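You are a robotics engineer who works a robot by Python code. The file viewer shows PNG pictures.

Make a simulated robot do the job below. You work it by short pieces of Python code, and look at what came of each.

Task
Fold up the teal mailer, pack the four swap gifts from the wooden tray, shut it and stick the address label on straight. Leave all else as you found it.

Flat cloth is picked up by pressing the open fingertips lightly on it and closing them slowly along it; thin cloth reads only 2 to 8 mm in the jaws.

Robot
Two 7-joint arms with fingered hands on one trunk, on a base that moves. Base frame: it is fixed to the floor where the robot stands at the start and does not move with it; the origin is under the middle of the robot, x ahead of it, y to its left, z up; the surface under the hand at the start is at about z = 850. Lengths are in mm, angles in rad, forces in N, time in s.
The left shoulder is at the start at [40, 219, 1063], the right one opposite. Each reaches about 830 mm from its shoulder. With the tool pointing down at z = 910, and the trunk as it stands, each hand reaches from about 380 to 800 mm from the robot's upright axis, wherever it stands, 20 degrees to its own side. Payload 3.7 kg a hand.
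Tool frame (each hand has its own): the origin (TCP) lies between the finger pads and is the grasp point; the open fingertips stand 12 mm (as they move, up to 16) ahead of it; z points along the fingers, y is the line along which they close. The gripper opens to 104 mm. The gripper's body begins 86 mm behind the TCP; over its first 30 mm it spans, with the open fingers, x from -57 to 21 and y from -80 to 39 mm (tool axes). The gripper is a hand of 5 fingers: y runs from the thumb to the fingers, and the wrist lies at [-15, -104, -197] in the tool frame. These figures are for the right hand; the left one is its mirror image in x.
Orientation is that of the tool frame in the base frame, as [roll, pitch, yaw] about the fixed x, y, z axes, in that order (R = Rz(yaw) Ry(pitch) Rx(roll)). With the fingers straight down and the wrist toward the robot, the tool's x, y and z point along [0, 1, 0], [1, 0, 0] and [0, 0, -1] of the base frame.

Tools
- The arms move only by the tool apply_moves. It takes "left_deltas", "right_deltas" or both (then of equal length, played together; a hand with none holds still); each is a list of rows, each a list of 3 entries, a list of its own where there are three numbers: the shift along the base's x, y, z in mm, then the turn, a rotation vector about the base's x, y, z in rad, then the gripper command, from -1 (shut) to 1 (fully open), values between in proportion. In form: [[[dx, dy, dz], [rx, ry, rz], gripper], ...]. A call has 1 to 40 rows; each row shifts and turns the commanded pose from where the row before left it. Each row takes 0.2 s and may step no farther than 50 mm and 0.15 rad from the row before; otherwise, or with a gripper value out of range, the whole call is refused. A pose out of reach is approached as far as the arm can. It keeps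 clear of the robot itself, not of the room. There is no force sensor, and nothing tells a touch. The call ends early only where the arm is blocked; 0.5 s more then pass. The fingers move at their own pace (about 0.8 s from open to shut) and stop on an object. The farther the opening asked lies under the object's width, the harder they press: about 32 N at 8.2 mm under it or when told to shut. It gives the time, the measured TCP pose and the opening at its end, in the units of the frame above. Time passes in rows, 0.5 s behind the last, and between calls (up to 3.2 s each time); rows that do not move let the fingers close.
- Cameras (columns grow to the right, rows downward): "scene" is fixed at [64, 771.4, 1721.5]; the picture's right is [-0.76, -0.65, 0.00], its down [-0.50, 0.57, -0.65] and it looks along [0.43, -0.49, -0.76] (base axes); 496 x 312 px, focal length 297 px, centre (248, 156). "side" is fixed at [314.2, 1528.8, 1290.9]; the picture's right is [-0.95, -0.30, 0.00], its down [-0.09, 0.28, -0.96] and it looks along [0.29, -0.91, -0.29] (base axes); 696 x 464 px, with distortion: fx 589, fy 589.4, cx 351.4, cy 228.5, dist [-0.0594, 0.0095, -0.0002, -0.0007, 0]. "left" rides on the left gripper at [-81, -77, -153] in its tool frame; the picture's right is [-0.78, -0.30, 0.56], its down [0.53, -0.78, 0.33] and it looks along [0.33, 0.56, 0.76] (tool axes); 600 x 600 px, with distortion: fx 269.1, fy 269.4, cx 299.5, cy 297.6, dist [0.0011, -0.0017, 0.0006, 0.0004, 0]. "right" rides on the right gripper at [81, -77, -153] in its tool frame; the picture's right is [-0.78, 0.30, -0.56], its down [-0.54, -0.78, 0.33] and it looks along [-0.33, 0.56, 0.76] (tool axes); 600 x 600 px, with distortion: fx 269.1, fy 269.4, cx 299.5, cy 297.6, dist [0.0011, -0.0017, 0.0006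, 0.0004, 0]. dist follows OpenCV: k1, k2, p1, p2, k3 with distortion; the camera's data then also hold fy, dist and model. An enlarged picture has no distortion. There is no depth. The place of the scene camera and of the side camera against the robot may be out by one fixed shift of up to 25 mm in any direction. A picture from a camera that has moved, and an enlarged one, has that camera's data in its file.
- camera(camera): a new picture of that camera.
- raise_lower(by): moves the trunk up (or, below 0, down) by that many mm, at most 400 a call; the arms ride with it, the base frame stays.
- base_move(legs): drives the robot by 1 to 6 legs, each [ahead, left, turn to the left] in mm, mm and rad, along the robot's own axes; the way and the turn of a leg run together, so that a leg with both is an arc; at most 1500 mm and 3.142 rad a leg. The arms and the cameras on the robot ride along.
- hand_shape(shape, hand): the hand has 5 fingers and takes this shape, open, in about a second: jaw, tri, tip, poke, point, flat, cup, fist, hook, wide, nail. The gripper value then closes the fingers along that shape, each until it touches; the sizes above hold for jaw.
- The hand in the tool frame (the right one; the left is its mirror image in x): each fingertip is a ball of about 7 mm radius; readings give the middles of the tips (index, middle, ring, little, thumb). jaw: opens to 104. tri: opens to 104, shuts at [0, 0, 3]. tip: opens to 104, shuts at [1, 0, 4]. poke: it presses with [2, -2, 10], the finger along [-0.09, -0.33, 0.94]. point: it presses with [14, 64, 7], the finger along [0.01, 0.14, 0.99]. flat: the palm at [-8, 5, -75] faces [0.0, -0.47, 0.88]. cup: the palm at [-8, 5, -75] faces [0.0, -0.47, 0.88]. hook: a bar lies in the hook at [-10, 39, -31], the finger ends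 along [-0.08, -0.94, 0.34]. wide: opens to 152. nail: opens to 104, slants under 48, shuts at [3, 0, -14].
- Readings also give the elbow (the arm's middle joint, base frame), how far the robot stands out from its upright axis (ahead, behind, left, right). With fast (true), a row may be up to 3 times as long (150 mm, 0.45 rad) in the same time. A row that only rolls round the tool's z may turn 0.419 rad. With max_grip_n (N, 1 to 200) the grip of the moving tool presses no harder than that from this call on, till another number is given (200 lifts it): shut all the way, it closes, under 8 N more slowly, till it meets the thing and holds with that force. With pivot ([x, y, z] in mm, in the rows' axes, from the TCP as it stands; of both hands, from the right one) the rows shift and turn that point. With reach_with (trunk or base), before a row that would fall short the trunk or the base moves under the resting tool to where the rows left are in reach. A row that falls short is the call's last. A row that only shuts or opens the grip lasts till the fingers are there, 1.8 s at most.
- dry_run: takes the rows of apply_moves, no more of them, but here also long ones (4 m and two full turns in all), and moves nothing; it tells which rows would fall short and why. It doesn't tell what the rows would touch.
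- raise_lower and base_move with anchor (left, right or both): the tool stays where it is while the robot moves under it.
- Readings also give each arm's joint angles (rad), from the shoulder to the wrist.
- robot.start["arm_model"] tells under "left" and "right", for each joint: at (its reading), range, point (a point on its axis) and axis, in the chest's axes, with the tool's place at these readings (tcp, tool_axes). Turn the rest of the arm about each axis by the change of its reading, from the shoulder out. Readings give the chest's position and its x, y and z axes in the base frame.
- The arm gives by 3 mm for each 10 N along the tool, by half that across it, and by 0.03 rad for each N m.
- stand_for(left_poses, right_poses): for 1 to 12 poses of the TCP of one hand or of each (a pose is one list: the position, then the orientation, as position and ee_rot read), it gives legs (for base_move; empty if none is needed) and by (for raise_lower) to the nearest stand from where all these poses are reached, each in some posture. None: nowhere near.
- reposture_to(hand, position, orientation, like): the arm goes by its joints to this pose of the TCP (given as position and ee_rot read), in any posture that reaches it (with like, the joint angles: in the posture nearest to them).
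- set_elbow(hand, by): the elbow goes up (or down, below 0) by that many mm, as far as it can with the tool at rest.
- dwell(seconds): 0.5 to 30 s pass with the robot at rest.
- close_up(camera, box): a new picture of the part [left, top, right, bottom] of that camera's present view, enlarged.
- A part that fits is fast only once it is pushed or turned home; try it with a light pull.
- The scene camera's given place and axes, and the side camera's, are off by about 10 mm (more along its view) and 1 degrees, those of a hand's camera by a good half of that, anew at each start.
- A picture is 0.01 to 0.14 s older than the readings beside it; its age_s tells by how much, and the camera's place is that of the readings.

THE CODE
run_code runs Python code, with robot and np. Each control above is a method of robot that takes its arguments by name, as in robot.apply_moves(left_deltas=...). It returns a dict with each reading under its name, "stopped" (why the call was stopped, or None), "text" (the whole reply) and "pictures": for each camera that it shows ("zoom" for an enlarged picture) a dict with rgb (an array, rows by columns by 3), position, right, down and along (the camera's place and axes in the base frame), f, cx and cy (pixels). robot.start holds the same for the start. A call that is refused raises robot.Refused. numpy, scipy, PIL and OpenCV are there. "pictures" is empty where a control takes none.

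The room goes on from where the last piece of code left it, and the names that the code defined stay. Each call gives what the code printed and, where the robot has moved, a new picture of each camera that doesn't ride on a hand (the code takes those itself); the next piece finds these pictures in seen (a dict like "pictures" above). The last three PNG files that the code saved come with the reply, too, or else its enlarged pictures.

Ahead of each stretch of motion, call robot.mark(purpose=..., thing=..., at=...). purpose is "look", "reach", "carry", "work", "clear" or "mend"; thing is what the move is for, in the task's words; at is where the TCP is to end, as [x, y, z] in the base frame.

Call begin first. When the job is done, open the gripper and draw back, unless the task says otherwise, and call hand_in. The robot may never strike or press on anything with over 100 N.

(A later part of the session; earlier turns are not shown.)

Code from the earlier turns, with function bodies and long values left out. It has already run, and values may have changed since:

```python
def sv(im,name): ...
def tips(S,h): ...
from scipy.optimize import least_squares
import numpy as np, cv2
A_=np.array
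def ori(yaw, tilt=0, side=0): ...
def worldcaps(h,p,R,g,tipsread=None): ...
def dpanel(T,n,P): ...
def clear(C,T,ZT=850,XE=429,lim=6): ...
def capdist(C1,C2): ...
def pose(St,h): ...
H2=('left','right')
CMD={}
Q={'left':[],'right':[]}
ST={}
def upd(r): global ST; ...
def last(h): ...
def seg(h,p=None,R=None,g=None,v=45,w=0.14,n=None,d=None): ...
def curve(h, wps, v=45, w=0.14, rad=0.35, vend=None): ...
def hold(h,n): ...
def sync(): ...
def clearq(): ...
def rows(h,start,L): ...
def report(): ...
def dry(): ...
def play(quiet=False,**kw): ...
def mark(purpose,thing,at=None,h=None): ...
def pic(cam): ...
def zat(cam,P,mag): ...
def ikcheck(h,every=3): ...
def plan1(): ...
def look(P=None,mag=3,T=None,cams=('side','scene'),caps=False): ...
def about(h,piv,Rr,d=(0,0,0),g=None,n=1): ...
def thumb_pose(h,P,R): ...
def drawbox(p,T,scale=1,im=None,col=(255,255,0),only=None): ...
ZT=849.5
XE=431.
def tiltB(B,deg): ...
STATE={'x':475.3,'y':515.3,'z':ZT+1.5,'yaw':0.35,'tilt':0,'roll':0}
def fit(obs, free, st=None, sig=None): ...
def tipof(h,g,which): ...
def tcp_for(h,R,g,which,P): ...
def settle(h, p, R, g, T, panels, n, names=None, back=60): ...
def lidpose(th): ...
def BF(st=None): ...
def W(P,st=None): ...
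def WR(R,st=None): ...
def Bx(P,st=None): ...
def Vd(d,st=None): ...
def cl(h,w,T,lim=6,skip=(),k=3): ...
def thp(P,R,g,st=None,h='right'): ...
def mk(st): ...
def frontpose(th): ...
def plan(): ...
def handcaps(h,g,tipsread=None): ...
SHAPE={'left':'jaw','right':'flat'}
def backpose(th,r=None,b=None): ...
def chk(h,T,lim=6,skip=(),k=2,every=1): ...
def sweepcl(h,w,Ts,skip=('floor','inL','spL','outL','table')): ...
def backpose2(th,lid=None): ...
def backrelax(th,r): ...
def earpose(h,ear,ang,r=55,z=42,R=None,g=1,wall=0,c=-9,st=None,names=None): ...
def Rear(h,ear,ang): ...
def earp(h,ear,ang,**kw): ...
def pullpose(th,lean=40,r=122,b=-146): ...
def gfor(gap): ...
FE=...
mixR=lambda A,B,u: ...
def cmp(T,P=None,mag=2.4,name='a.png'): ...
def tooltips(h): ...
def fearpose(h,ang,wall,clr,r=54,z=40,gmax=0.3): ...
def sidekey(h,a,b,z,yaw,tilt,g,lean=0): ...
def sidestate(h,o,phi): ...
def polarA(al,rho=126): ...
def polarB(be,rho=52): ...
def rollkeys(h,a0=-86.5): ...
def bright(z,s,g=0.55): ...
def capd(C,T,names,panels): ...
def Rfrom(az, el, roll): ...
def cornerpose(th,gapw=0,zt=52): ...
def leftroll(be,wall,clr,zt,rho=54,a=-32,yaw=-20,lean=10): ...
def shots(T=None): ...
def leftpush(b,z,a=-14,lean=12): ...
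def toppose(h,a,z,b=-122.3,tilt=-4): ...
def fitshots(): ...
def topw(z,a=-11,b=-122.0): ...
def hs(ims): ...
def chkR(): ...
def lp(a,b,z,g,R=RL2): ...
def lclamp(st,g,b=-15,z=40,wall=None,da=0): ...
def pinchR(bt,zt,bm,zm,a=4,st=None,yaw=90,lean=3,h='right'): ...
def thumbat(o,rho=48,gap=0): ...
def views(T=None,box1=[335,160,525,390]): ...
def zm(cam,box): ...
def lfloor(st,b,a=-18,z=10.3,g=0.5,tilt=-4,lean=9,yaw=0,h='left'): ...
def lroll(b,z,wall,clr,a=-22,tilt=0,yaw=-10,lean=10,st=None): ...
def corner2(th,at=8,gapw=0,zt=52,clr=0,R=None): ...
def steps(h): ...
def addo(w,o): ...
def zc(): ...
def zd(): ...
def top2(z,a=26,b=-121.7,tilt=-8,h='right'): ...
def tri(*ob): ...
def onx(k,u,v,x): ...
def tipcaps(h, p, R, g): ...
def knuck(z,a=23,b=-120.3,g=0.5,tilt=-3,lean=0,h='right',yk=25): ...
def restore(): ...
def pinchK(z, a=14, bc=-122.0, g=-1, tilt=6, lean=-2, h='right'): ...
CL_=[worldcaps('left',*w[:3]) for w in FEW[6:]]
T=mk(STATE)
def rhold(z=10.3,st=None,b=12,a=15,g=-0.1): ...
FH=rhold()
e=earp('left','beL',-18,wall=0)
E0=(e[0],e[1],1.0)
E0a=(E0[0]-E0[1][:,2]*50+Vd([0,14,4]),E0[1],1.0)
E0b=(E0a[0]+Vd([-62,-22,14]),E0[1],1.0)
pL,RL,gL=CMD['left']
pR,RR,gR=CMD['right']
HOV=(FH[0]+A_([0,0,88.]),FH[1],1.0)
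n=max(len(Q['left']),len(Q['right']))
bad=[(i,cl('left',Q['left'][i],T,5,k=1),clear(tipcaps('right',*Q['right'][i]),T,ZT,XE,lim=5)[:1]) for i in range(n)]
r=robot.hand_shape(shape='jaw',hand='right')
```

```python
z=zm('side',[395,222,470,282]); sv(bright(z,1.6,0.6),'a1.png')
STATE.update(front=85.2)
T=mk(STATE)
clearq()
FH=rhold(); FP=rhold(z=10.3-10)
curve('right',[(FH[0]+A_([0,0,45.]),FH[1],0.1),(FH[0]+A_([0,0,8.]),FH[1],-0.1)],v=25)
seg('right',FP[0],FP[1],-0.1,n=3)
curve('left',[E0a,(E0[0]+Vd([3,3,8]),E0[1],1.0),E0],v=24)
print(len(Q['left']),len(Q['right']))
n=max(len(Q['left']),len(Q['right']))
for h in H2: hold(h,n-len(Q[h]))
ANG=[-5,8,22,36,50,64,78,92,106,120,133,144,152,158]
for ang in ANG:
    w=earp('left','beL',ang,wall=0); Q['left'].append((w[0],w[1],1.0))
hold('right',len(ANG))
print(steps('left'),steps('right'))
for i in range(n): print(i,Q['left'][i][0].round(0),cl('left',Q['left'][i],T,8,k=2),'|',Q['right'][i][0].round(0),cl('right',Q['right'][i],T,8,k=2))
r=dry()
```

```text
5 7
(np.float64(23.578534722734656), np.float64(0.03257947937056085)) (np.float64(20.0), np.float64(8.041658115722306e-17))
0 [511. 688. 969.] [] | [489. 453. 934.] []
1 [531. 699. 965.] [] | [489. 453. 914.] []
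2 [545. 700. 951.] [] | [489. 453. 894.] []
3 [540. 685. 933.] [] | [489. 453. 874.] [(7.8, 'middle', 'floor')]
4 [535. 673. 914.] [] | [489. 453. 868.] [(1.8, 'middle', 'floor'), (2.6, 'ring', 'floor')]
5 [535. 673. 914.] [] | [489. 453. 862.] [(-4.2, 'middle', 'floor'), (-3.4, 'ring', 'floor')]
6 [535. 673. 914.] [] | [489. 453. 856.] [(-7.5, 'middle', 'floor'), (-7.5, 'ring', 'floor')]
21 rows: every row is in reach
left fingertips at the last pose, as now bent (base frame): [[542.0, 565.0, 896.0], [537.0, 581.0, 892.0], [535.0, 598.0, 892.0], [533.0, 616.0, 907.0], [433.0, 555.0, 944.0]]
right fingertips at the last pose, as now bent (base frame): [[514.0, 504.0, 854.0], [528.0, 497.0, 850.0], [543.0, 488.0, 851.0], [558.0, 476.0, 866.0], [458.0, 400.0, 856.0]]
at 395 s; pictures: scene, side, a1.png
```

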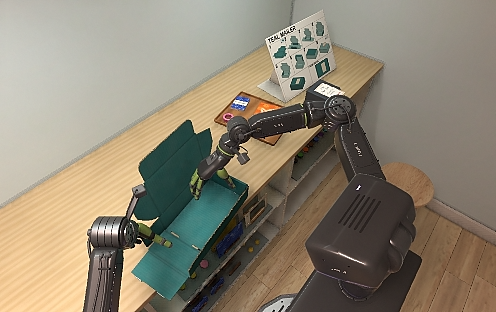

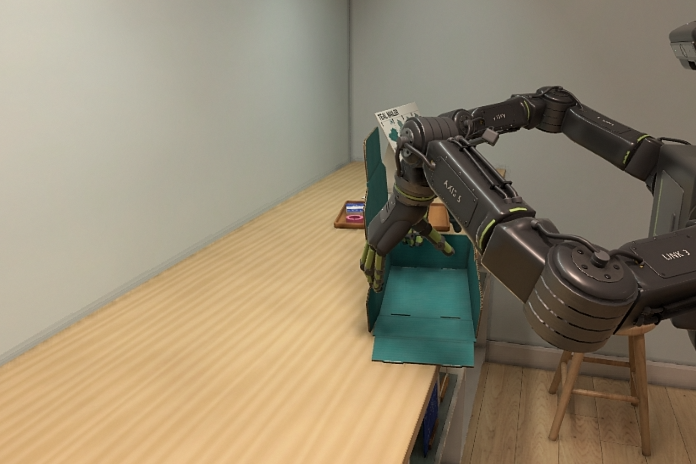

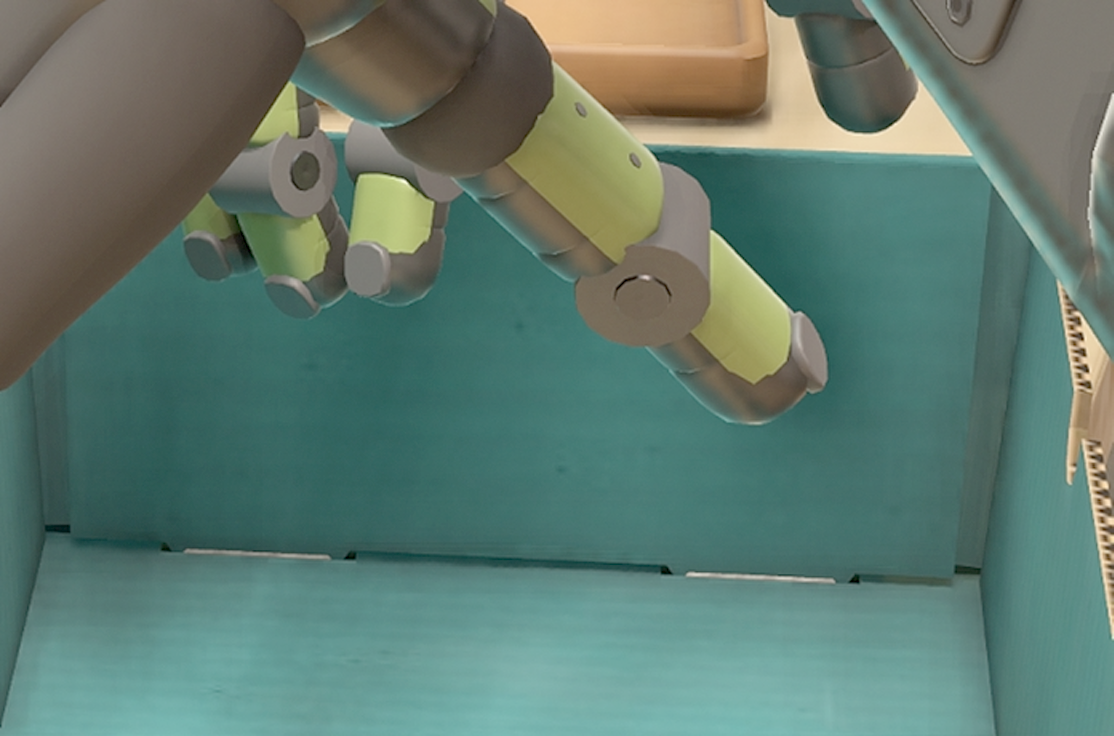

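```python
mark('work','mailer: fold the back-left ear in',h='left')
r=play(max_grip_n=10)
views(mk(dict(STATE,beL=152)))
```

```text
l at [486.7 563.2 922.8] off [-1.4 -1.4  1.8] [ 0.2  0.1 -0.3] w 104.2 q [ 1.52  0.52 -1.26  1.68  1.39 -1.6   1.38] elb [320.0, 869.8, 1057.0]
r at [488.6 452.7 867.1] off [-0.7 -0.5 10.7] [ 1.  -1.2  0.1] w 46.8 q [ 1.87  0.64 -2.01  1.68 -1.06  0.66  2.98] elb [306.3, 114.5, 1134.0]
t 400.4 stopped None chest [2.2, 502.6, 1060.5]
at 400 s; pictures: scene, side, a.png, b.png
```

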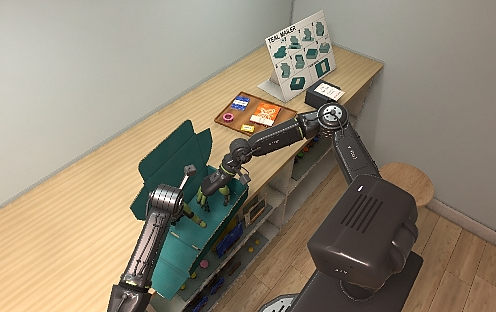

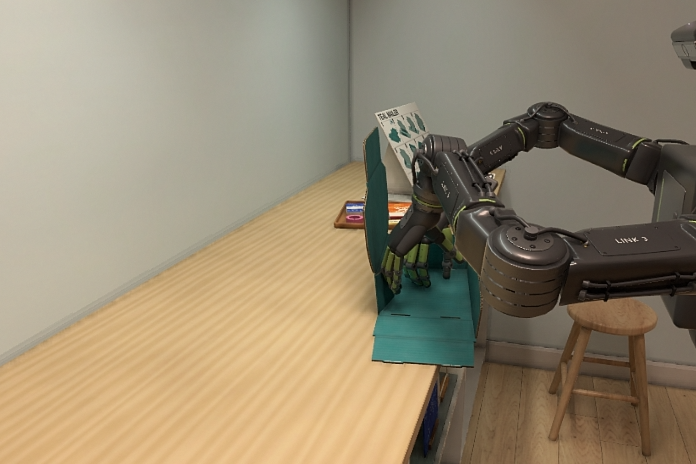

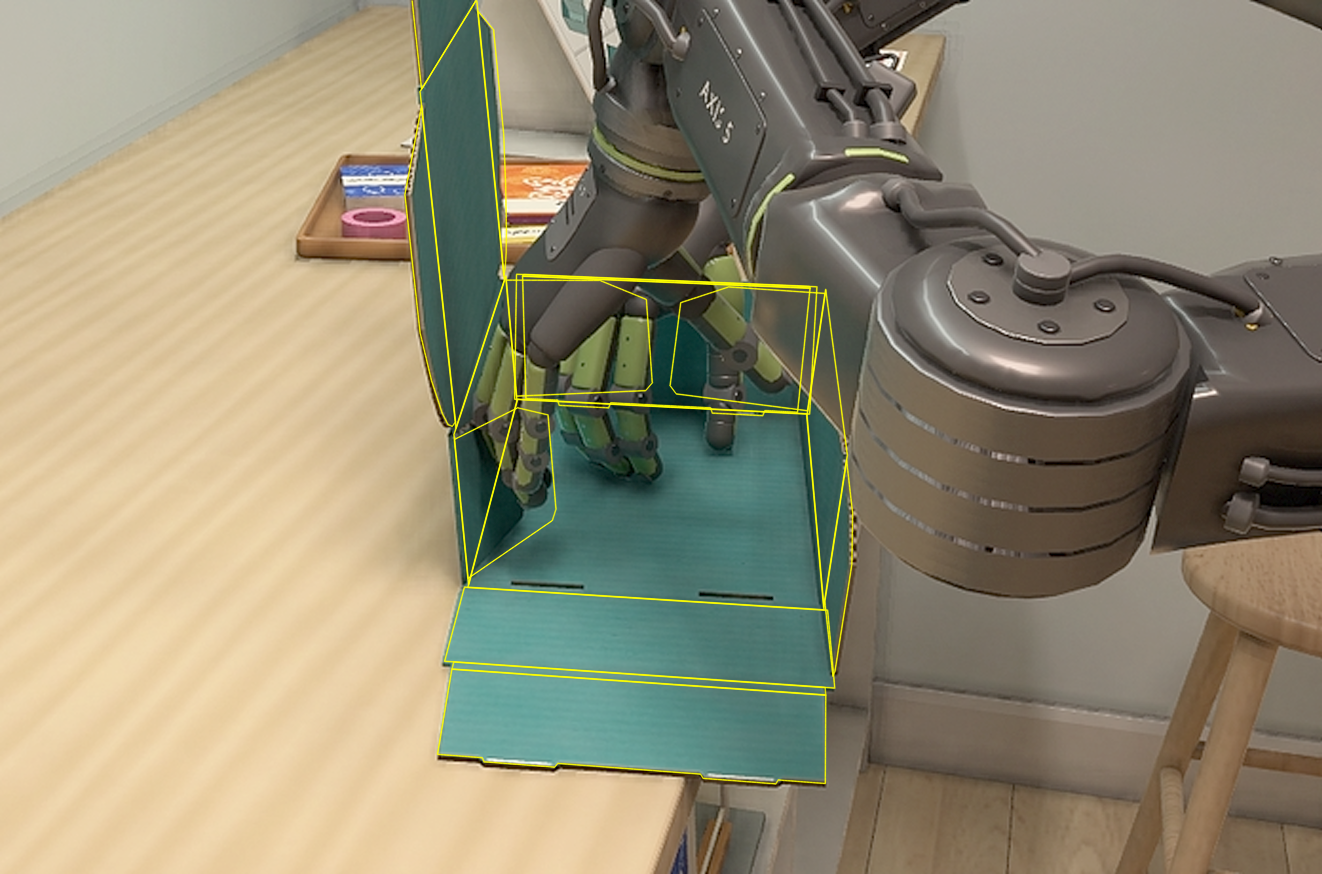

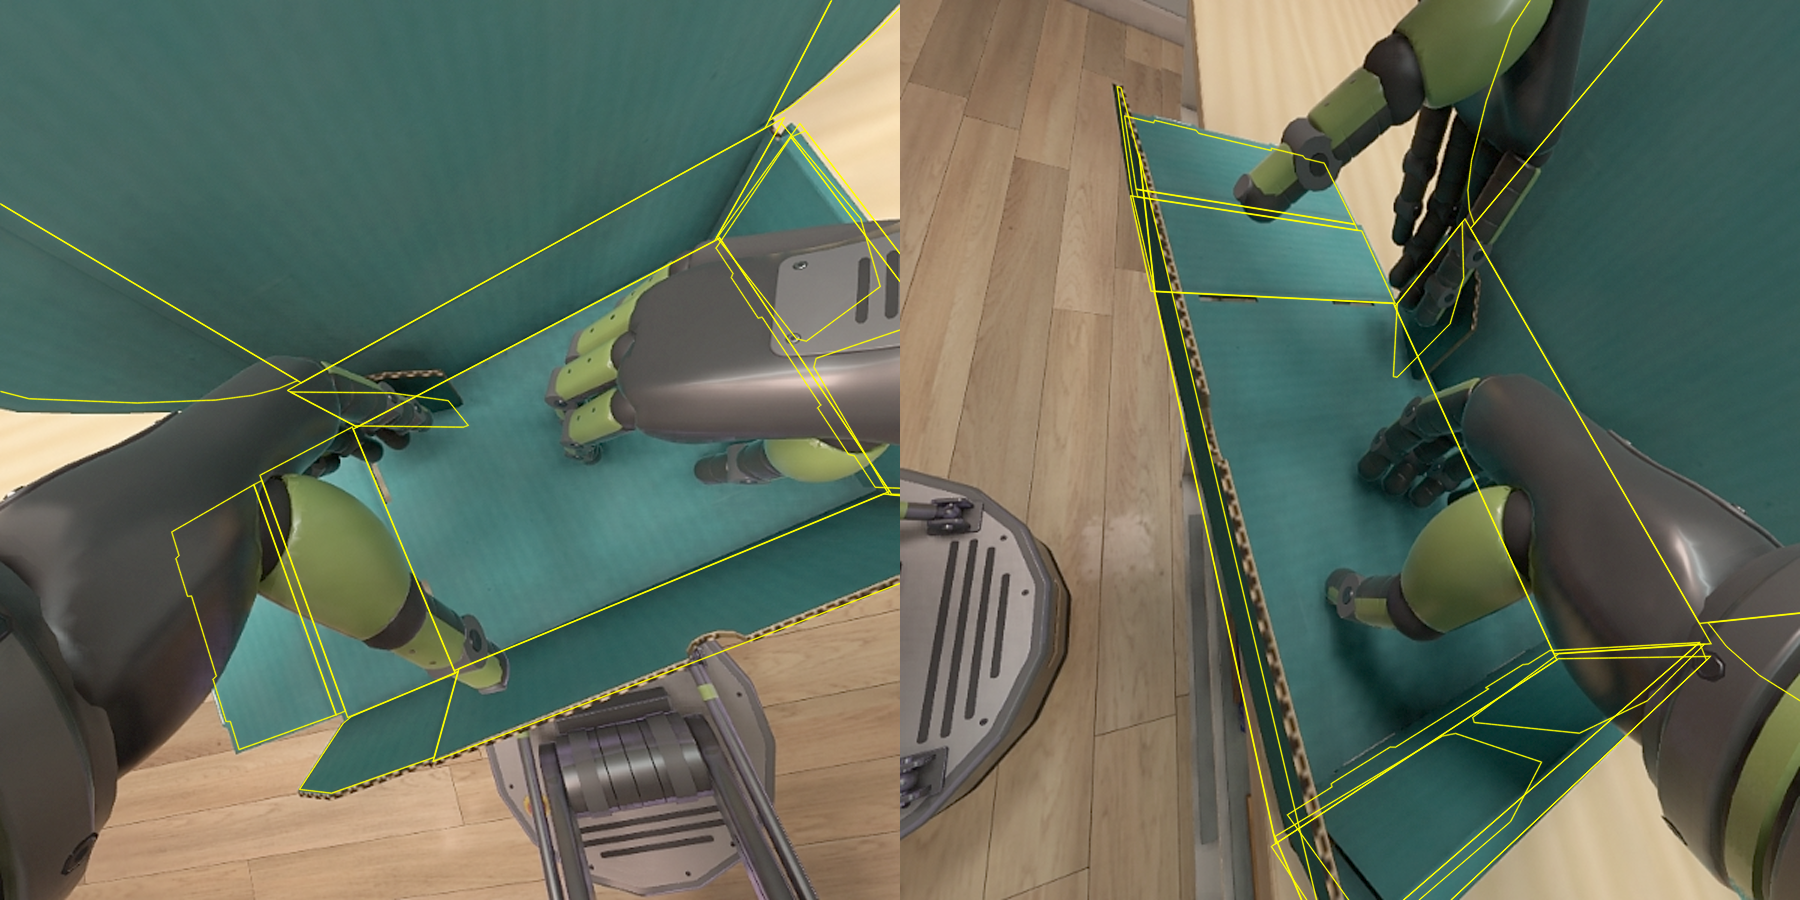

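```python
clearq()
for ang,dz in [(145,4),(130,12),(115,22),(102,36)]:
    w=earp('left','beL',ang,wall=0); Q['left'].append((w[0]+A_([0,0,dz]),w[1],1.0))
FEW=[fearpose('left',ang,85.5,clr) for ang,wall,clr in FE]
F0=FEW[0][:3]; p1,R1,_=Q['left'][-1]
curve('left',[(p1+Vd([-14,8,22]),mixR(R1,F0[1],0.15),0.9),(F0[0]+Vd([45,0,58]),mixR(R1,F0[1],0.8),0.45),(F0[0]+Vd([-4,0,42]),F0[1],0.3),F0],v=36,vend=18)
n0=len(Q['left'])
for w in FEW[1:]: Q['left'].append(w[:3])
print(n0,len(Q['left']),steps('left'))
Tb=mk(dict(STATE,beL=90)); CF=worldcaps('right',*rhold())
for i,w in enumerate(Q['left']):
    Tq=Tb if i<n0 else FEW[i-n0+1][3]
    print(i,w[0].round(0),round(w[2],2),cl('left',w,Tq,8,k=2,skip=('beL',) if (i<4 or i>=n0) else ()),'be',round(capd(worldcaps('left',*w),Tb,[c[0] for c in CF],['beL'])),capdist(worldcaps('left',*w),CF)[0].round(0))
r=dry()
```

```text
11 22 (np.float64(32.02326640049777), np.float64(0.08719751205815432))
0 [477. 571. 926.] 1.0 [] be -8 73.0
1 [467. 581. 935.] 1.0 [] be -4 81.0
2 [459. 593. 945.] 1.0 [] be -8 94.0
3 [455. 605. 960.] 1.0 [] be 3 108.0
4 [434. 613. 980.] 0.87 [] be 33 122.0
5 [405. 625. 975.] 0.72 [] be 48 138.0
6 [375. 637. 970.] 0.57 [] be 73 159.0
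7 [345. 645. 963.] 0.44 [] be 103 182.0
8 [315. 641. 954.] 0.34 [] be 128 199.0
9 [304. 640. 928.] 0.3 [] be 133 202.0
10 [306. 640. 907.] 0.3 [] be 127 199.0
11 [323. 652. 909.] 0.3 [(0.0, 'middleD', 'feL'), (3.5, 'middle', 'feL')] be 116 197.0
12 [343. 656. 908.] 0.3 [(-0.0, 'indexD', 'feL'), (0.3, 'middleD', 'feL')] be 100 188.0
13 [363. 654. 907.] 0.3 [(0.0, 'indexD', 'feL'), (1.7, 'index', 'feL')] be 83 177.0
14 [382. 645. 906.] 0.3 [(0.0, 'indexD', 'feL'), (1.0, 'index', 'feL')] be 62 160.0
15 [397. 629. 904.] 0.3 [(0.0, 'indexD', 'feL'), (0.1, 'index', 'feL')] be 43 140.0
16 [405. 613. 902.] 0.3 [(0.0, 'index', 'feL'), (1.8, 'indexD', 'feL')] be 31 112.0
17 [410. 598. 900.] 0.22 [(-0.0, 'index', 'feL'), (2.5, 'indexD', 'feL')] be 27 91.0
18 [415. 584. 899.] 0.01 [(0.0, 'index', 'feL'), (3.3, 'indexD', 'feL')] be 26 70.0
19 [417. 574. 899.] -0.19 [(0.0, 'index', 'feL'), (-0.0, 'thumb', 'front')] be 30 55.0
20 [416. 566. 898.] -0.31 [(-0.5, 'thumb', 'front'), (0.0, 'index', 'feL')] be 35 49.0
21 [414. 559. 897.] -0.44 [(-0.3, 'thumb', 'front'), (0.0, 'index', 'feL')] be 40 45.0
22 rows: every row is in reach
left fingertips at the last pose, as now bent (base frame): [[472.0, 560.0, 894.0], [470.0, 577.0, 891.0], [467.0, 593.0, 894.0], [462.0, 609.0, 910.0], [354.0, 549.0, 898.0]]
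at 400 s; pictures: scene, side
```

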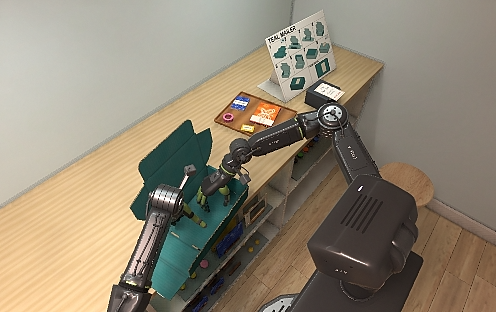

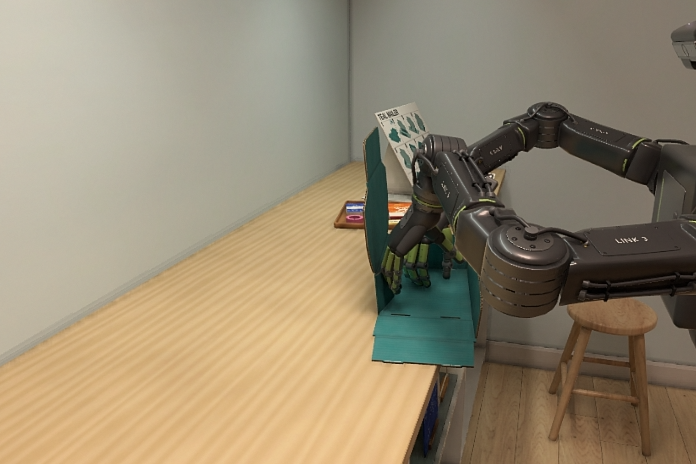

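```python
rest=Q['left'][n0:]; Q['left']=Q['left'][:n0]
mark('reach','mailer: front-left ear',h='left')
r=play()
assert not r['stopped']
clearq(); Q['left']+=rest
mark('work','mailer: fold the front-left ear in',h='left')
r=play(max_grip_n=7)
views(mk(dict(STATE,beL=90,feL=155)))
```

```text
l at [304.  640.6 910.1] off [-2.1  0.7  2.6] [ 0.4 -0.  -0.1] w 67.1 q [ 1.32  1.13 -1.07  2.52  1.45 -1.41  1.43] elb [182.8, 1007.7, 1037.0]
r at [488.3 452.4 867.5] off [-1.  -0.8 11.1] [ 1.  -1.2 -0.1] w 46.4 q [ 1.87  0.64 -2.01  1.68 -1.06  0.66  2.98] elb [302.1, 116.0, 1133.8]
t 403.2 stopped None chest [2.0, 504.1, 1063.9]
l at [413.5 556.9 898.2] off [-0.1 -1.6  0.8] [ 0.3 -0.1 -0.1] w 37.0 q [ 1.49  0.51 -1.35  2.21  0.99 -1.79  1.73] elb [323.7, 866.4, 1037.2]
r at [490.6 452.5 867.7] off [ 1.3 -0.7 11.3] [ 1.1 -1.1 -0. ] w 46.4 q [ 1.87  0.64 -2.    1.68 -1.06  0.67  2.98] elb [299.3, 114.0, 1133.6]
t 405.9 stopped None chest [1.1, 502.2, 1057.9]
at 406 s; pictures: scene, side, a.png, b.png
```

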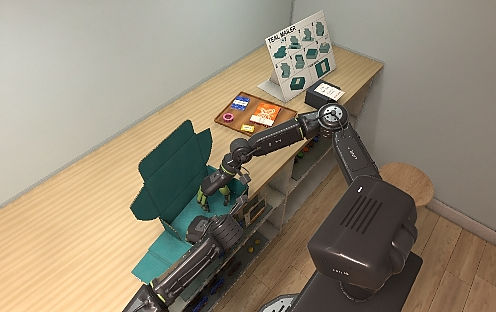

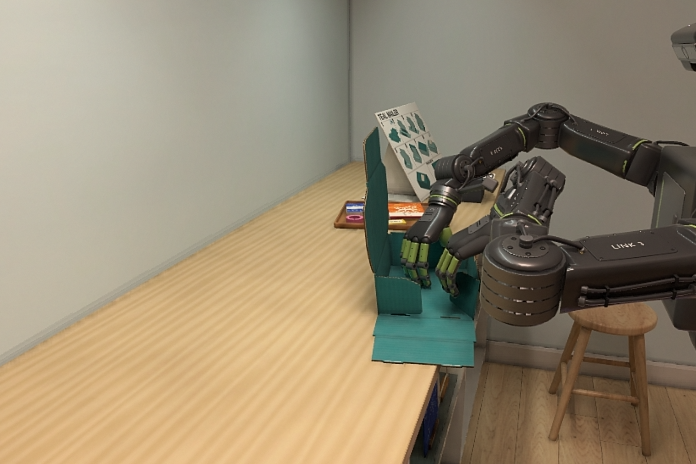

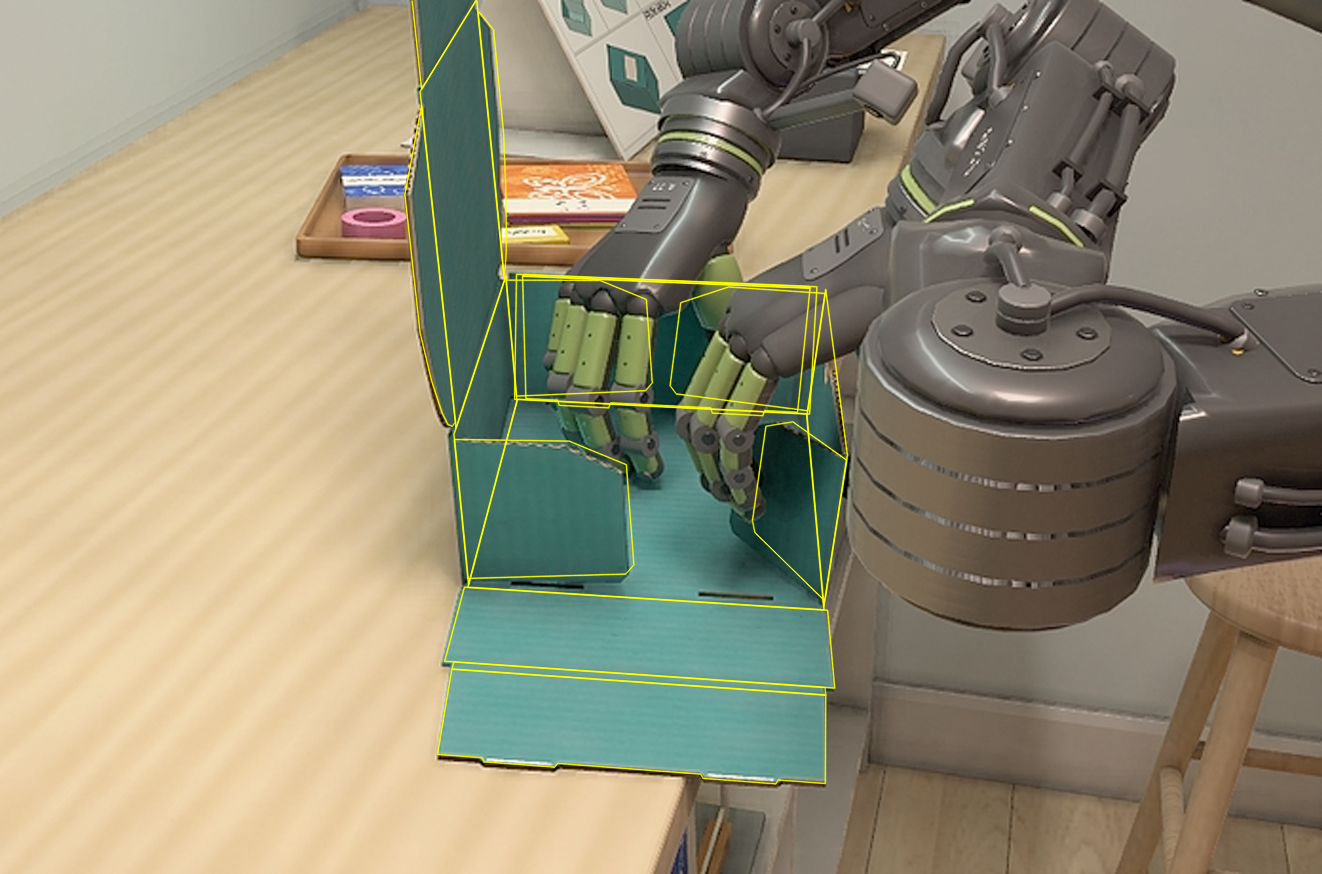

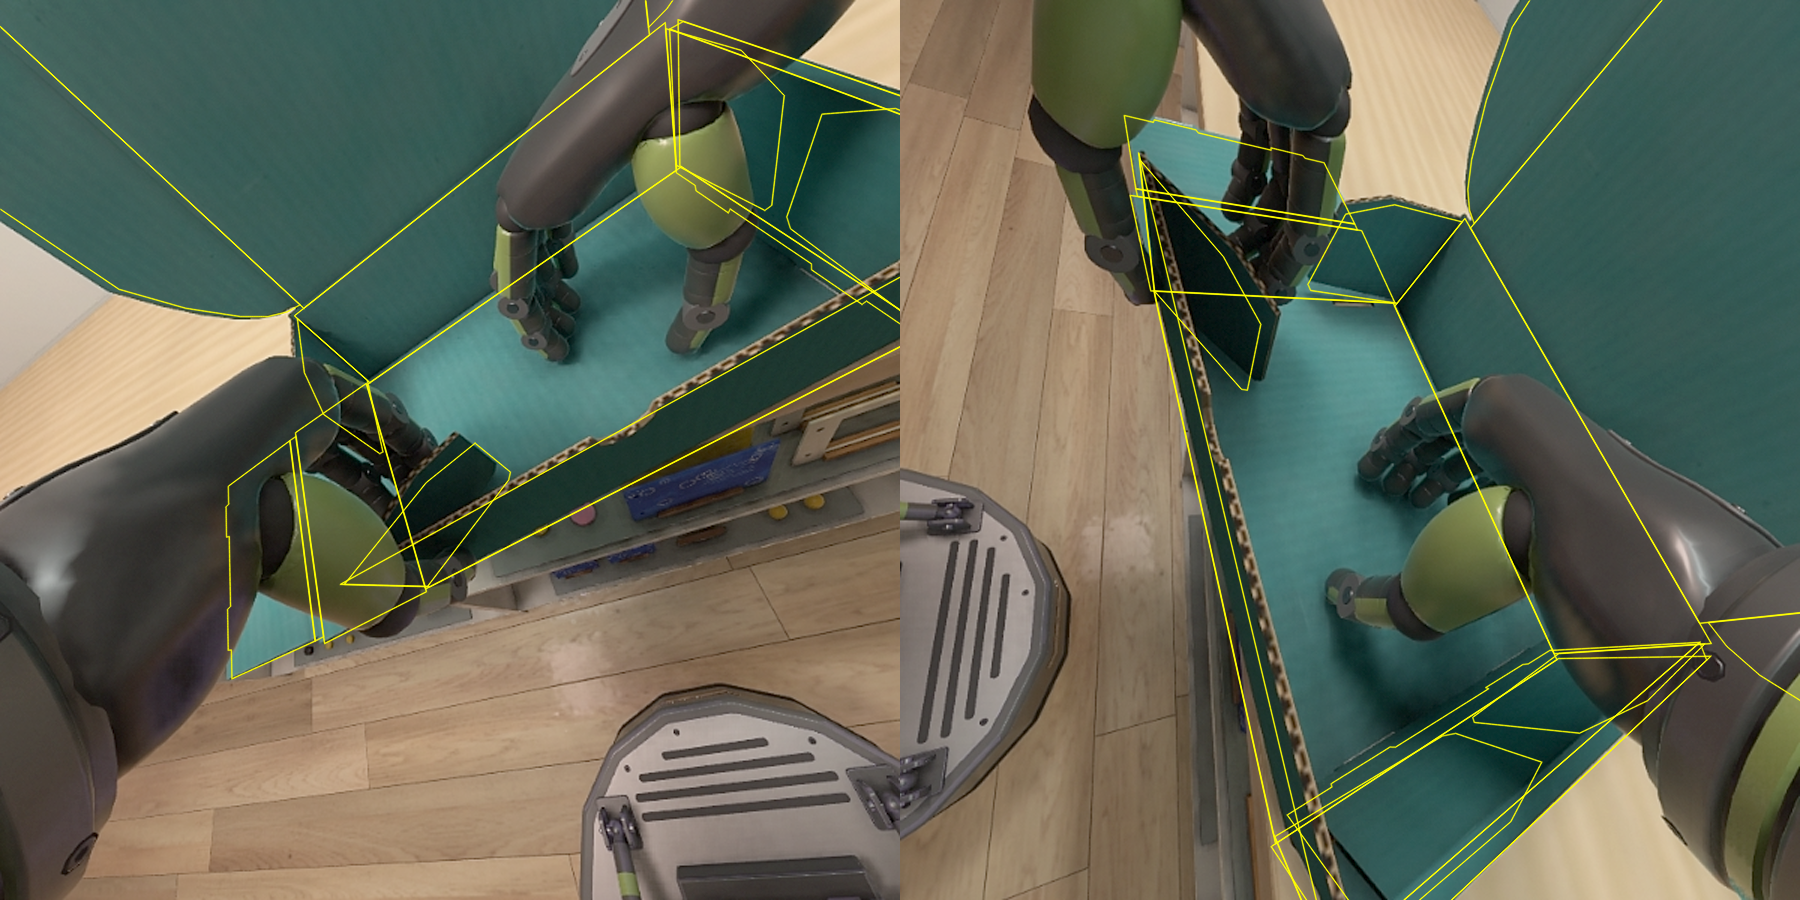

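```python
st=fit([('r',1264-900,378,'feL',-84.5,200,0),('r',1278-900,316,'feL',-138.5,200,0),('z1',732,528,'feL',-89,200,0),('z1',627,570,'beL',89,200,0),('z1',625,468,'beL',138.5,200,0),('r',1347-900,207,'beL',138.5,200,0),('r',1392-900,197,'beL',151,175,0),('l',455,436,'feL',-138.5,200,0)],['feL','beL','front'],dict(STATE,beL=85,feL=145))
print(Bx(tips(ST,'left')).round(1)); Tq=mk(st); o,Rr=Tq['feL'][1],Tq['feL'][0]
print([ (n,round(dpanel(Tq,'feL',p[None])[0],1),round(dpanel(Tq,'front',p[None])[0],1)) for n,p in zip('imrlt',tips(ST,'left'))])
for ang in (150,155,160,165):
    w=fearpose('left',ang,85,0); print(ang,w[0].round(1),w[2])
print(CMD['left'][0],CMD['left'][2],ST['left_fingertips'])
```

```text
{'feL': 146.4, 'beL': 85.6, 'front': 84.0} res [2.3 2.1 3.8 2.4 0.5 2.7 1.  1.6]
[[-45.7  78.3  44.3]
 [-44.4  95.6  43. ]
 [-47.2 111.7  44.8]
 [-44.1 128.3  55.9]
 [-91.1  83.9  47.6]]
[('i', np.float64(7.3), np.float64(38.5)), ('m', np.float64(17.8), np.float64(39.6)), ('r', np.float64(24.5), np.float64(37.0)), ('l', np.float64(37.3), np.float64(41.7)), ('t', np.float64(24.0), np.float64(3.3))]
150 [413.2 558.5 897.7] -0.4410000000000001
155 [411.9 555.4 897.3] -0.5190000000000001
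160 [410.3 552.6 897. ] -0.5970000000000002
165 [408.4 550.1 896.6] -0.675
[413.56 558.51 897.43] -0.4410000000000001 [[-6.4, 26.0, 4.2], [11.0, 27.3, 3.7], [26.8, 24.4, 0.5], [42.2, 27.1, -12.3], [-1.1, -19.5, 1.9]]
at 406 s; pictures: none, as the robot has not moved
```

```python
STATE.update(beL=85)
clearq()
for ang in (157,164):
    w=fearpose('left',ang,85,0); Q['left'].append((w[0]+Vd([-1,0,0]),w[1],w[2]))
hold('left',1)
print(steps('left'))
mark('work','mailer: fold the front-left ear in',h='left')
r=play(max_grip_n=10)
views(mk(dict(STATE,feL=162)))
```

```text
(np.float64(5.6475159141584195), np.float64(0.0))
l at [407.3 549.1 896.7] off [-0.6 -1.3  0.1] [ 0.3 -0.1 -0.2] w 25.7 q [ 1.49  0.49 -1.39  2.22  0.98 -1.78  1.77] elb [323.8, 858.0, 1047.7]
r at [490.7 453.7 865.2] off [1.4 0.5 8.8] [ 1.1 -1.1 -0. ] w 46.8 q [ 1.86  0.64 -2.01  1.68 -1.07  0.65  2.98] elb [305.7, 116.0, 1135.0]
t 407.2 stopped None chest [2.1, 502.8, 1067.1]
at 407 s; pictures: scene, side, a.png, b.png
```

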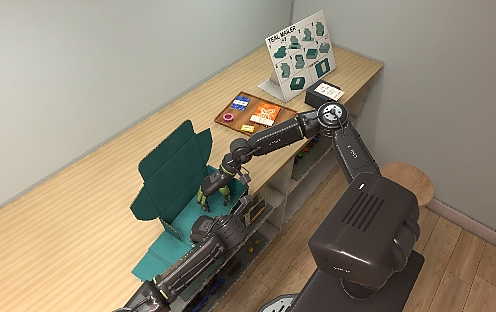

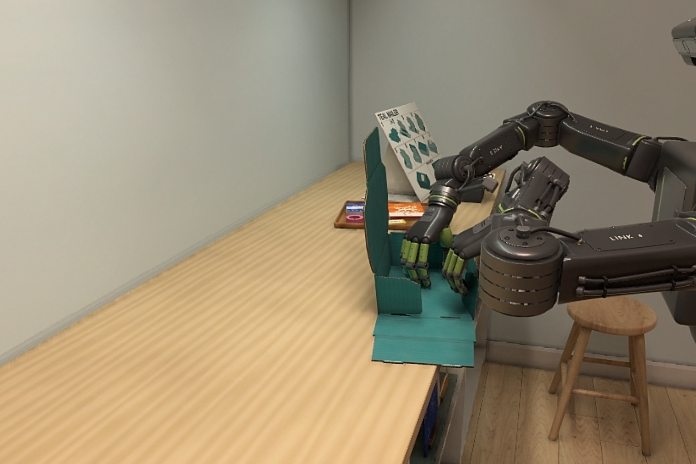

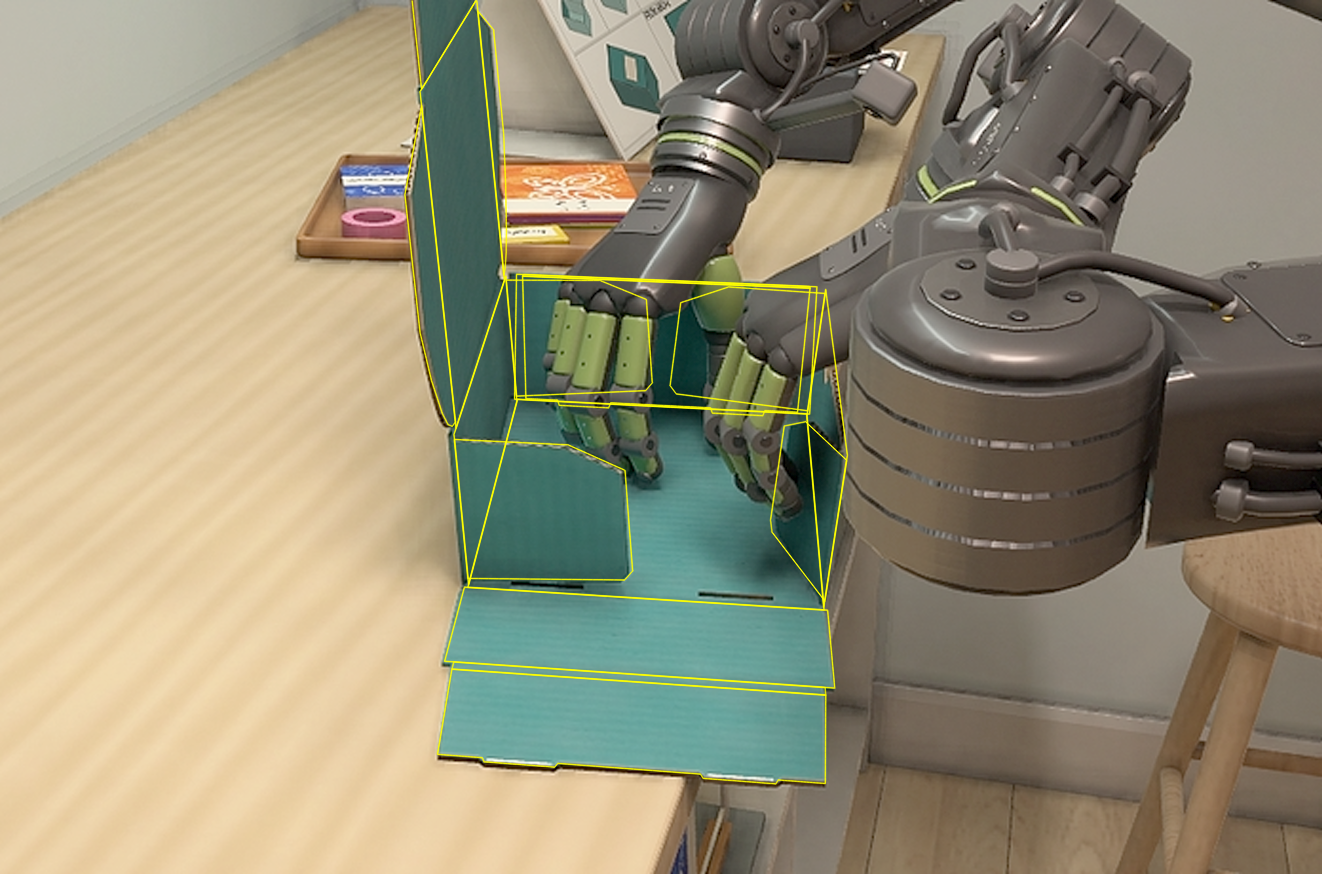

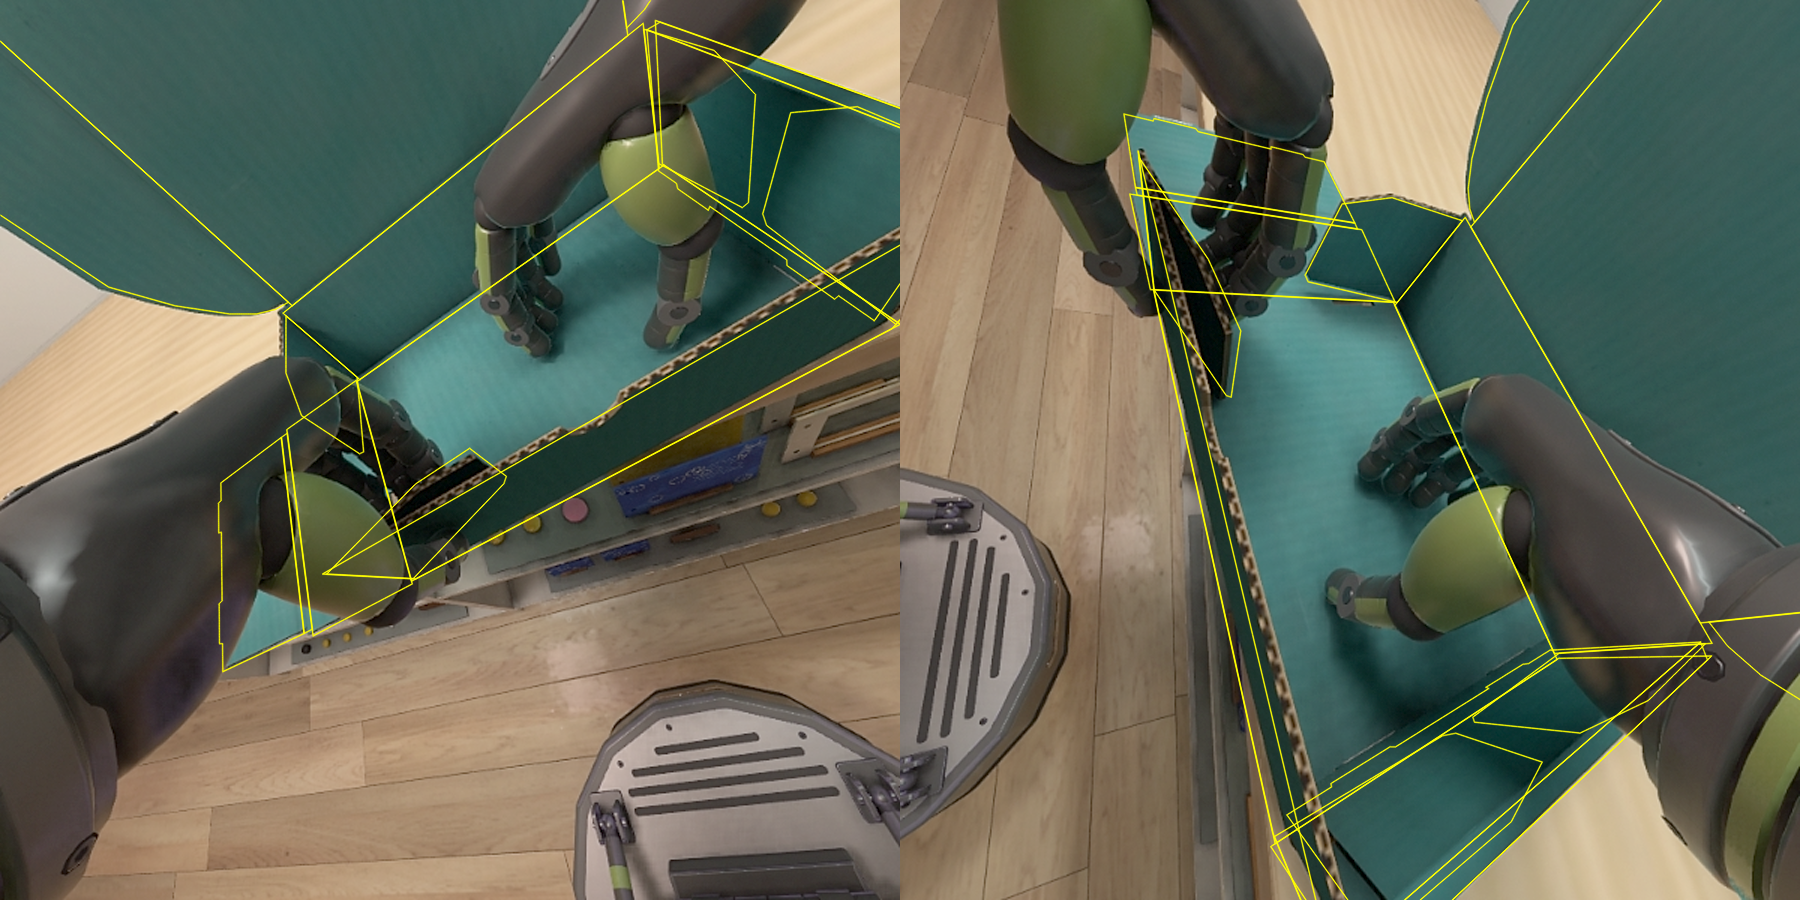

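```python
STATE.update(feL=85,beL=85,front=84.8)
for c in handcaps('left',1.0): print(c[0],np.round(c[1],0),np.round(c[2],0),c[3])
def tipC(h,w): return tipcaps(h,*w)
def clT(h,w,T,lim=6,skip=(),k=3): return [(round(float(a),1),b,c) for a,b,c in clear(tipcaps(h,*w),T,ZT,XE,lim=lim) if c not in skip][:k]
def tipball(h,g,which):
    s=1 if h=='right' else -1; sh=SHAPE[h]; SHAPE[h]='jaw'; v=tipof(h,g,which).copy(); SHAPE[h]=sh
    v[0]=s*1.4; return v
def tkey(a,b,z,yaw,tilt,g,lean=0,h='left'):
    s=1 if h=='right' else -1; R=WR(ori(s*yaw,tilt,s*lean)); return W([a,-s*b,z])-R@tipball(h,g,'index'),R,float(g)
def lstate(o,c2=0,c3=0):
    st=dict(STATE,outL=o,spL=c2,inL=c3)
    if o>55: st['feL']=st['beL']=float(np.interp(o,[55,88],[85,90]))
    return st
def contact_angle(w):
    C=tipcaps('left',*w); names=[c[0] for c in C]
    for o in np.arange(95,-0.5,-1):
        Tq=mk(lstate(o,0,0))
        if capd(C,Tq,names,['inL','outL','spL'])<0: return o+1,min((dpanel(Tq,k,a+(b-a)*np.linspace(0,1,10)[:,None]).min()-r,nm) for nm,a,b,r in C for k in ('inL','outL'))[1]
    return 0,None
for tilt in (45,52):
  for yaw in (25,40):
    for a,z in ((-66,-26),(-66,-10),(-66,10)):
        w=tkey(a,247,z,yaw,tilt,1)
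        print(tilt,yaw,a,z,w[0].round(0),contact_angle(w),clT('left',w,mk(lstate(0)),12,k=3) if z<-20 else '')
```

```text
index [-6. 59.  3.] [ -7.  54. -14.] 7.5
indexD [ -7.  54. -14.] [ -7.  44. -40.] 8.5
indexP [ -7.  44. -40.] [ -9.  22. -87.] 9.5
indexM [ -9.  22. -87.] [  -4.  -45. -128.] 15.0
middle [11. 59.  4.] [ 11.  59. -15.] 7.5
middleD [ 11.  59. -15.] [ 11.  54. -45.] 8.5
middleP [ 11.  54. -45.] [ 11.  26. -92.] 9.5
middleM [ 11.  26. -92.] [  12.  -45. -128.] 15.0
ring [28. 60.  0.] [ 28.  59. -18.] 7.5
ringD [ 28.  59. -18.] [ 28.  53. -45.] 8.5
ringP [ 28.  53. -45.] [ 29.  23. -87.] 9.5
ringM [ 29.  23. -87.] [  26.  -45. -128.] 15.0
little [ 43.  57. -19.] [ 43.  51. -31.] 7.5
littleD [ 43.  51. -31.] [ 44.  39. -50.] 8.5
littleP [ 44.  39. -50.] [ 45.  16. -82.] 9.5
littleM [ 45.  16. -82.] [  39.  -45. -128.] 15.0
thumb [ -0. -59.   2.] [ -0. -56. -19.] 7.5
thumbD [ -0. -56. -19.] [ -0. -48. -54.] 9.5
thumbB [ -0. -45. -67.] [ -0. -38. -95.] 16.0
heel [   2.  -42. -112.] [  35.  -42. -112.] 20.0
flange [  15.  -68. -149.] [  15.  -90. -178.] 36.0
wrist [  15. -104. -197.] [  15. -104. -197.] 58.0
cam [ -86.  -86. -165.] [ -86.  -86. -165.] 24.0
45 25 -66 -26 [353. 732. 784.] (0, None) [(8.6, 'indexD', 'inL'), (10.5, 'index', 'inL')]
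45 25 -66 -10 [353. 732. 800.] (np.float64(3.0), 'indexD') 
45 25 -66 10 [353. 732. 820.] (np.float64(12.0), 'indexD') 
45 40 -66 -26 [358. 742. 784.] (0, None) [(7.4, 'indexD', 'inL'), (10.2, 'index', 'inL')]
45 40 -66 -10 [358. 742. 800.] (np.float64(4.0), 'indexD') 
45 40 -66 10 [358. 742. 820.] (np.float64(12.0), 'indexD') 
52 25 -66 -26 [358. 730. 779.] (0, None) [(11.2, 'indexD', 'inL')]
52 25 -66 -10 [358. 730. 795.] (np.float64(2.0), 'indexD') 
52 25 -66 10 [358. 730. 815.] (np.float64(11.0), 'indexD') 
52 40 -66 -26 [363. 739. 779.] (0, None) [(10.4, 'indexD', 'inL')]
52 40 -66 -10 [363. 739. 795.] (np.float64(3.0), 'indexD') 
52 40 -66 10 [363. 739. 815.] (np.float64(11.0), 'indexD')
at 407 s; pictures: none, as the robot has not moved
```

```python
def tpinch(bi,zi,bt,zt,a=-10,lean=-2,yaw=90,h='left'):
    s=1 if h=='right' else -1
    def mkw(x): return tkey(a,bi,zi,yaw,x[0],x[1],lean,h)
    def f(x):
        p,R,g=mkw(x); P=Bx(p+R@tipball(h,g,'thumb')); return [-s*P[1]-bt,P[2]-zt]
    x=least_squares(f,[25,0.0],bounds=([-40,-1],[70,1])).x
    return mkw(x),x
def ballon(o,c2,c3,d,gap=0):
    u=lambda t: A_([np.cos(np.radians(t)),np.sin(np.radians(t))])
    c=A_([125.7,1.5])+75*u(o)+6.8*u(o+c2); t=o+c2+c3
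    return c+d*u(t)+(8.8+gap)*u(t-90)
def lrollkeys():
    K=[]
    for z in (-22,-6,14): K.append((None,tkey(-66,247,z,42,40,1)))
    for al,a,yaw,tilt,g in [(14,-63,46,40,1),(23,-58,52,40,1),(32,-52,58,40,1),(41,-45,64,40,0.95),(50,-38,70,41,0.85),(59,-31,76,41,0.7),(68,-24,82,42,0.55),(77,-18,87,42,0.45),(86,-13,90,43,0.4)]:
        b,z=polarA(al,122+al*0.03); K.append(((al+4,0,0),tkey(a,-b,z,yaw,tilt,g)))
    for c2,c3,d,bt,zt in [(10,5,42,180,63),(21,14,42,166,60),(31,24,41,153,56),(38,37,39,142,54),(43,52,36,135,52),(45,67,32,134.5,50),(45,83,29,134.5,50),(46,97,26,134.5,50),(48,109,25,134.5,50.5),(53,115,24,134.5,51)]:
        bi,zi=ballon(91,c2,c3,d); w,x=tpinch(bi,zi,bt,zt); K.append(((91,c2,c3),w)); 
    return K
LK=lrollkeys(); CF=worldcaps('right',*rhold())
for s_,w in LK:
    if s_ is None or s_[0]<60: ca=contact_angle(w); s_=(ca[0],0,0)
    Tq=mk(lstate(*s_)); tl=np.degrees(np.arccos(-w[1][2,2]))
    print(np.round(s_),w[0].round(0),'tilt',round(tl),'g',round(w[2],2),clT('left',w,Tq,8,k=4),'R-hand',round(capdist(tipcaps('left',*w),CF)[0]),round(capd(CF,Tq,[c[0] for c in CF],['inL'])))
```

```text
[0 0 0] [356. 745. 792.] tilt 40 g 1.0 [(1.6, 'indexD', 'inL'), (4.8, 'index', 'inL')] R-hand 245 200
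[6. 0. 0.] [356. 745. 808.] tilt 40 g 1.0 [(0.0, 'indexD', 'inL'), (2.4, 'index', 'inL')] R-hand 244 199
[15.  0.  0.] [356. 745. 828.] tilt 40 g 1.0 [(1.4, 'indexD', 'inL'), (3.1, 'index', 'inL')] R-hand 242 195
[22.  0.  0.] [362. 746. 843.] tilt 40 g 1.0 [(1.4, 'indexD', 'inL'), (3.8, 'index', 'inL')] R-hand 238 192
[30.  0.  0.] [371. 744. 862.] tilt 40 g 1.0 [(1.5, 'indexD', 'inL'), (3.8, 'indexP', 'inL'), (4.0, 'index', 'inL')] R-hand 232 187
[37.  0.  0.] [382. 740. 879.] tilt 40 g 1.0 [(1.3, 'indexP', 'inL'), (1.6, 'indexD', 'inL'), (2.0, 'index', 'inL')] R-hand 222 181
[45.  0.  0.] [395. 732. 896.] tilt 40 g 0.95 [(0.8, 'index', 'inL'), (1.4, 'indexD', 'inL'), (5.3, 'indexP', 'inL')] R-hand 211 174
[54.  0.  0.] [409. 720. 910.] tilt 41 g 0.85 [(0.6, 'index', 'inL'), (3.4, 'indexD', 'inL')] R-hand 198 164
[63  0  0] [424. 704. 924.] tilt 41 g 0.7 [(0.4, 'index', 'inL'), (4.5, 'indexD', 'inL')] R-hand 184 154
[72  0  0] [438. 686. 935.] tilt 42 g 0.55 [(0.2, 'index', 'inL'), (5.9, 'indexD', 'inL')] R-hand 169 142
[81  0  0] [450. 668. 943.] tilt 42 g 0.45 [(-0.1, 'index', 'inL'), (7.5, 'indexD', 'inL')] R-hand 150 130
[90  0  0] [460. 648. 947.] tilt 43 g 0.4 [(-0.3, 'index', 'inL')] R-hand 131 118
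[91 10  5] [466. 632. 946.] tilt 47 g 0.4 [(-0.2, 'index', 'inL')] R-hand 116 111
[91 21 14] [468. 618. 943.] tilt 46 g 0.41 [(-0.2, 'index', 'inL')] R-hand 100 86
[91 31 24] [470. 605. 936.] tilt 43 g 0.33 [(-0.3, 'index', 'inL')] R-hand 87 62
[91 38 37] [471. 596. 929.] tilt 39 g 0.14 [(-0.3, 'index', 'inL')] R-hand 79 50
[91 43 52] [472. 591. 921.] tilt 34 g -0.08 [(-0.3, 'index', 'inL'), (1.2, 'thumb', 'outL'), (3.4, 'thumb', 'feL')] R-hand 74 41
[91 45 67] [472. 593. 916.] tilt 30 g -0.23 [(-0.3, 'index', 'inL'), (0.7, 'thumb', 'outL'), (2.9, 'thumb', 'feL'), (4.8, 'midK', 'spL')] R-hand 75 43
[91 45 83] [471. 595. 912.] tilt 26 g -0.37 [(-0.3, 'index', 'inL'), (0.7, 'thumb', 'outL'), (2.7, 'midK', 'spL'), (2.9, 'thumb', 'feL')] R-hand 78 53
[91 46 97] [471. 598. 910.] tilt 24 g -0.51 [(-0.3, 'index', 'inL'), (0.7, 'thumb', 'outL'), (1.8, 'midK', 'spL'), (2.6, 'midKD', 'spL')] R-hand 83 67
[ 91  48 109] [471. 600. 909.] tilt 20 g -0.62 [(-0.2, 'index', 'inL'), (0.7, 'midK', 'spL'), (0.7, 'thumb', 'outL'), (2.0, 'midK', 'inL')] R-hand 88 83
[ 91  53 115] [470. 601. 908.] tilt 17 g -0.71 [(-0.2, 'index', 'inL'), (0.6, 'midK', 'spL'), (0.7, 'thumb', 'outL'), (1.9, 'midK', 'inL')] R-hand 90 97
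at 407 s; pictures: none, as the robot has not moved
```

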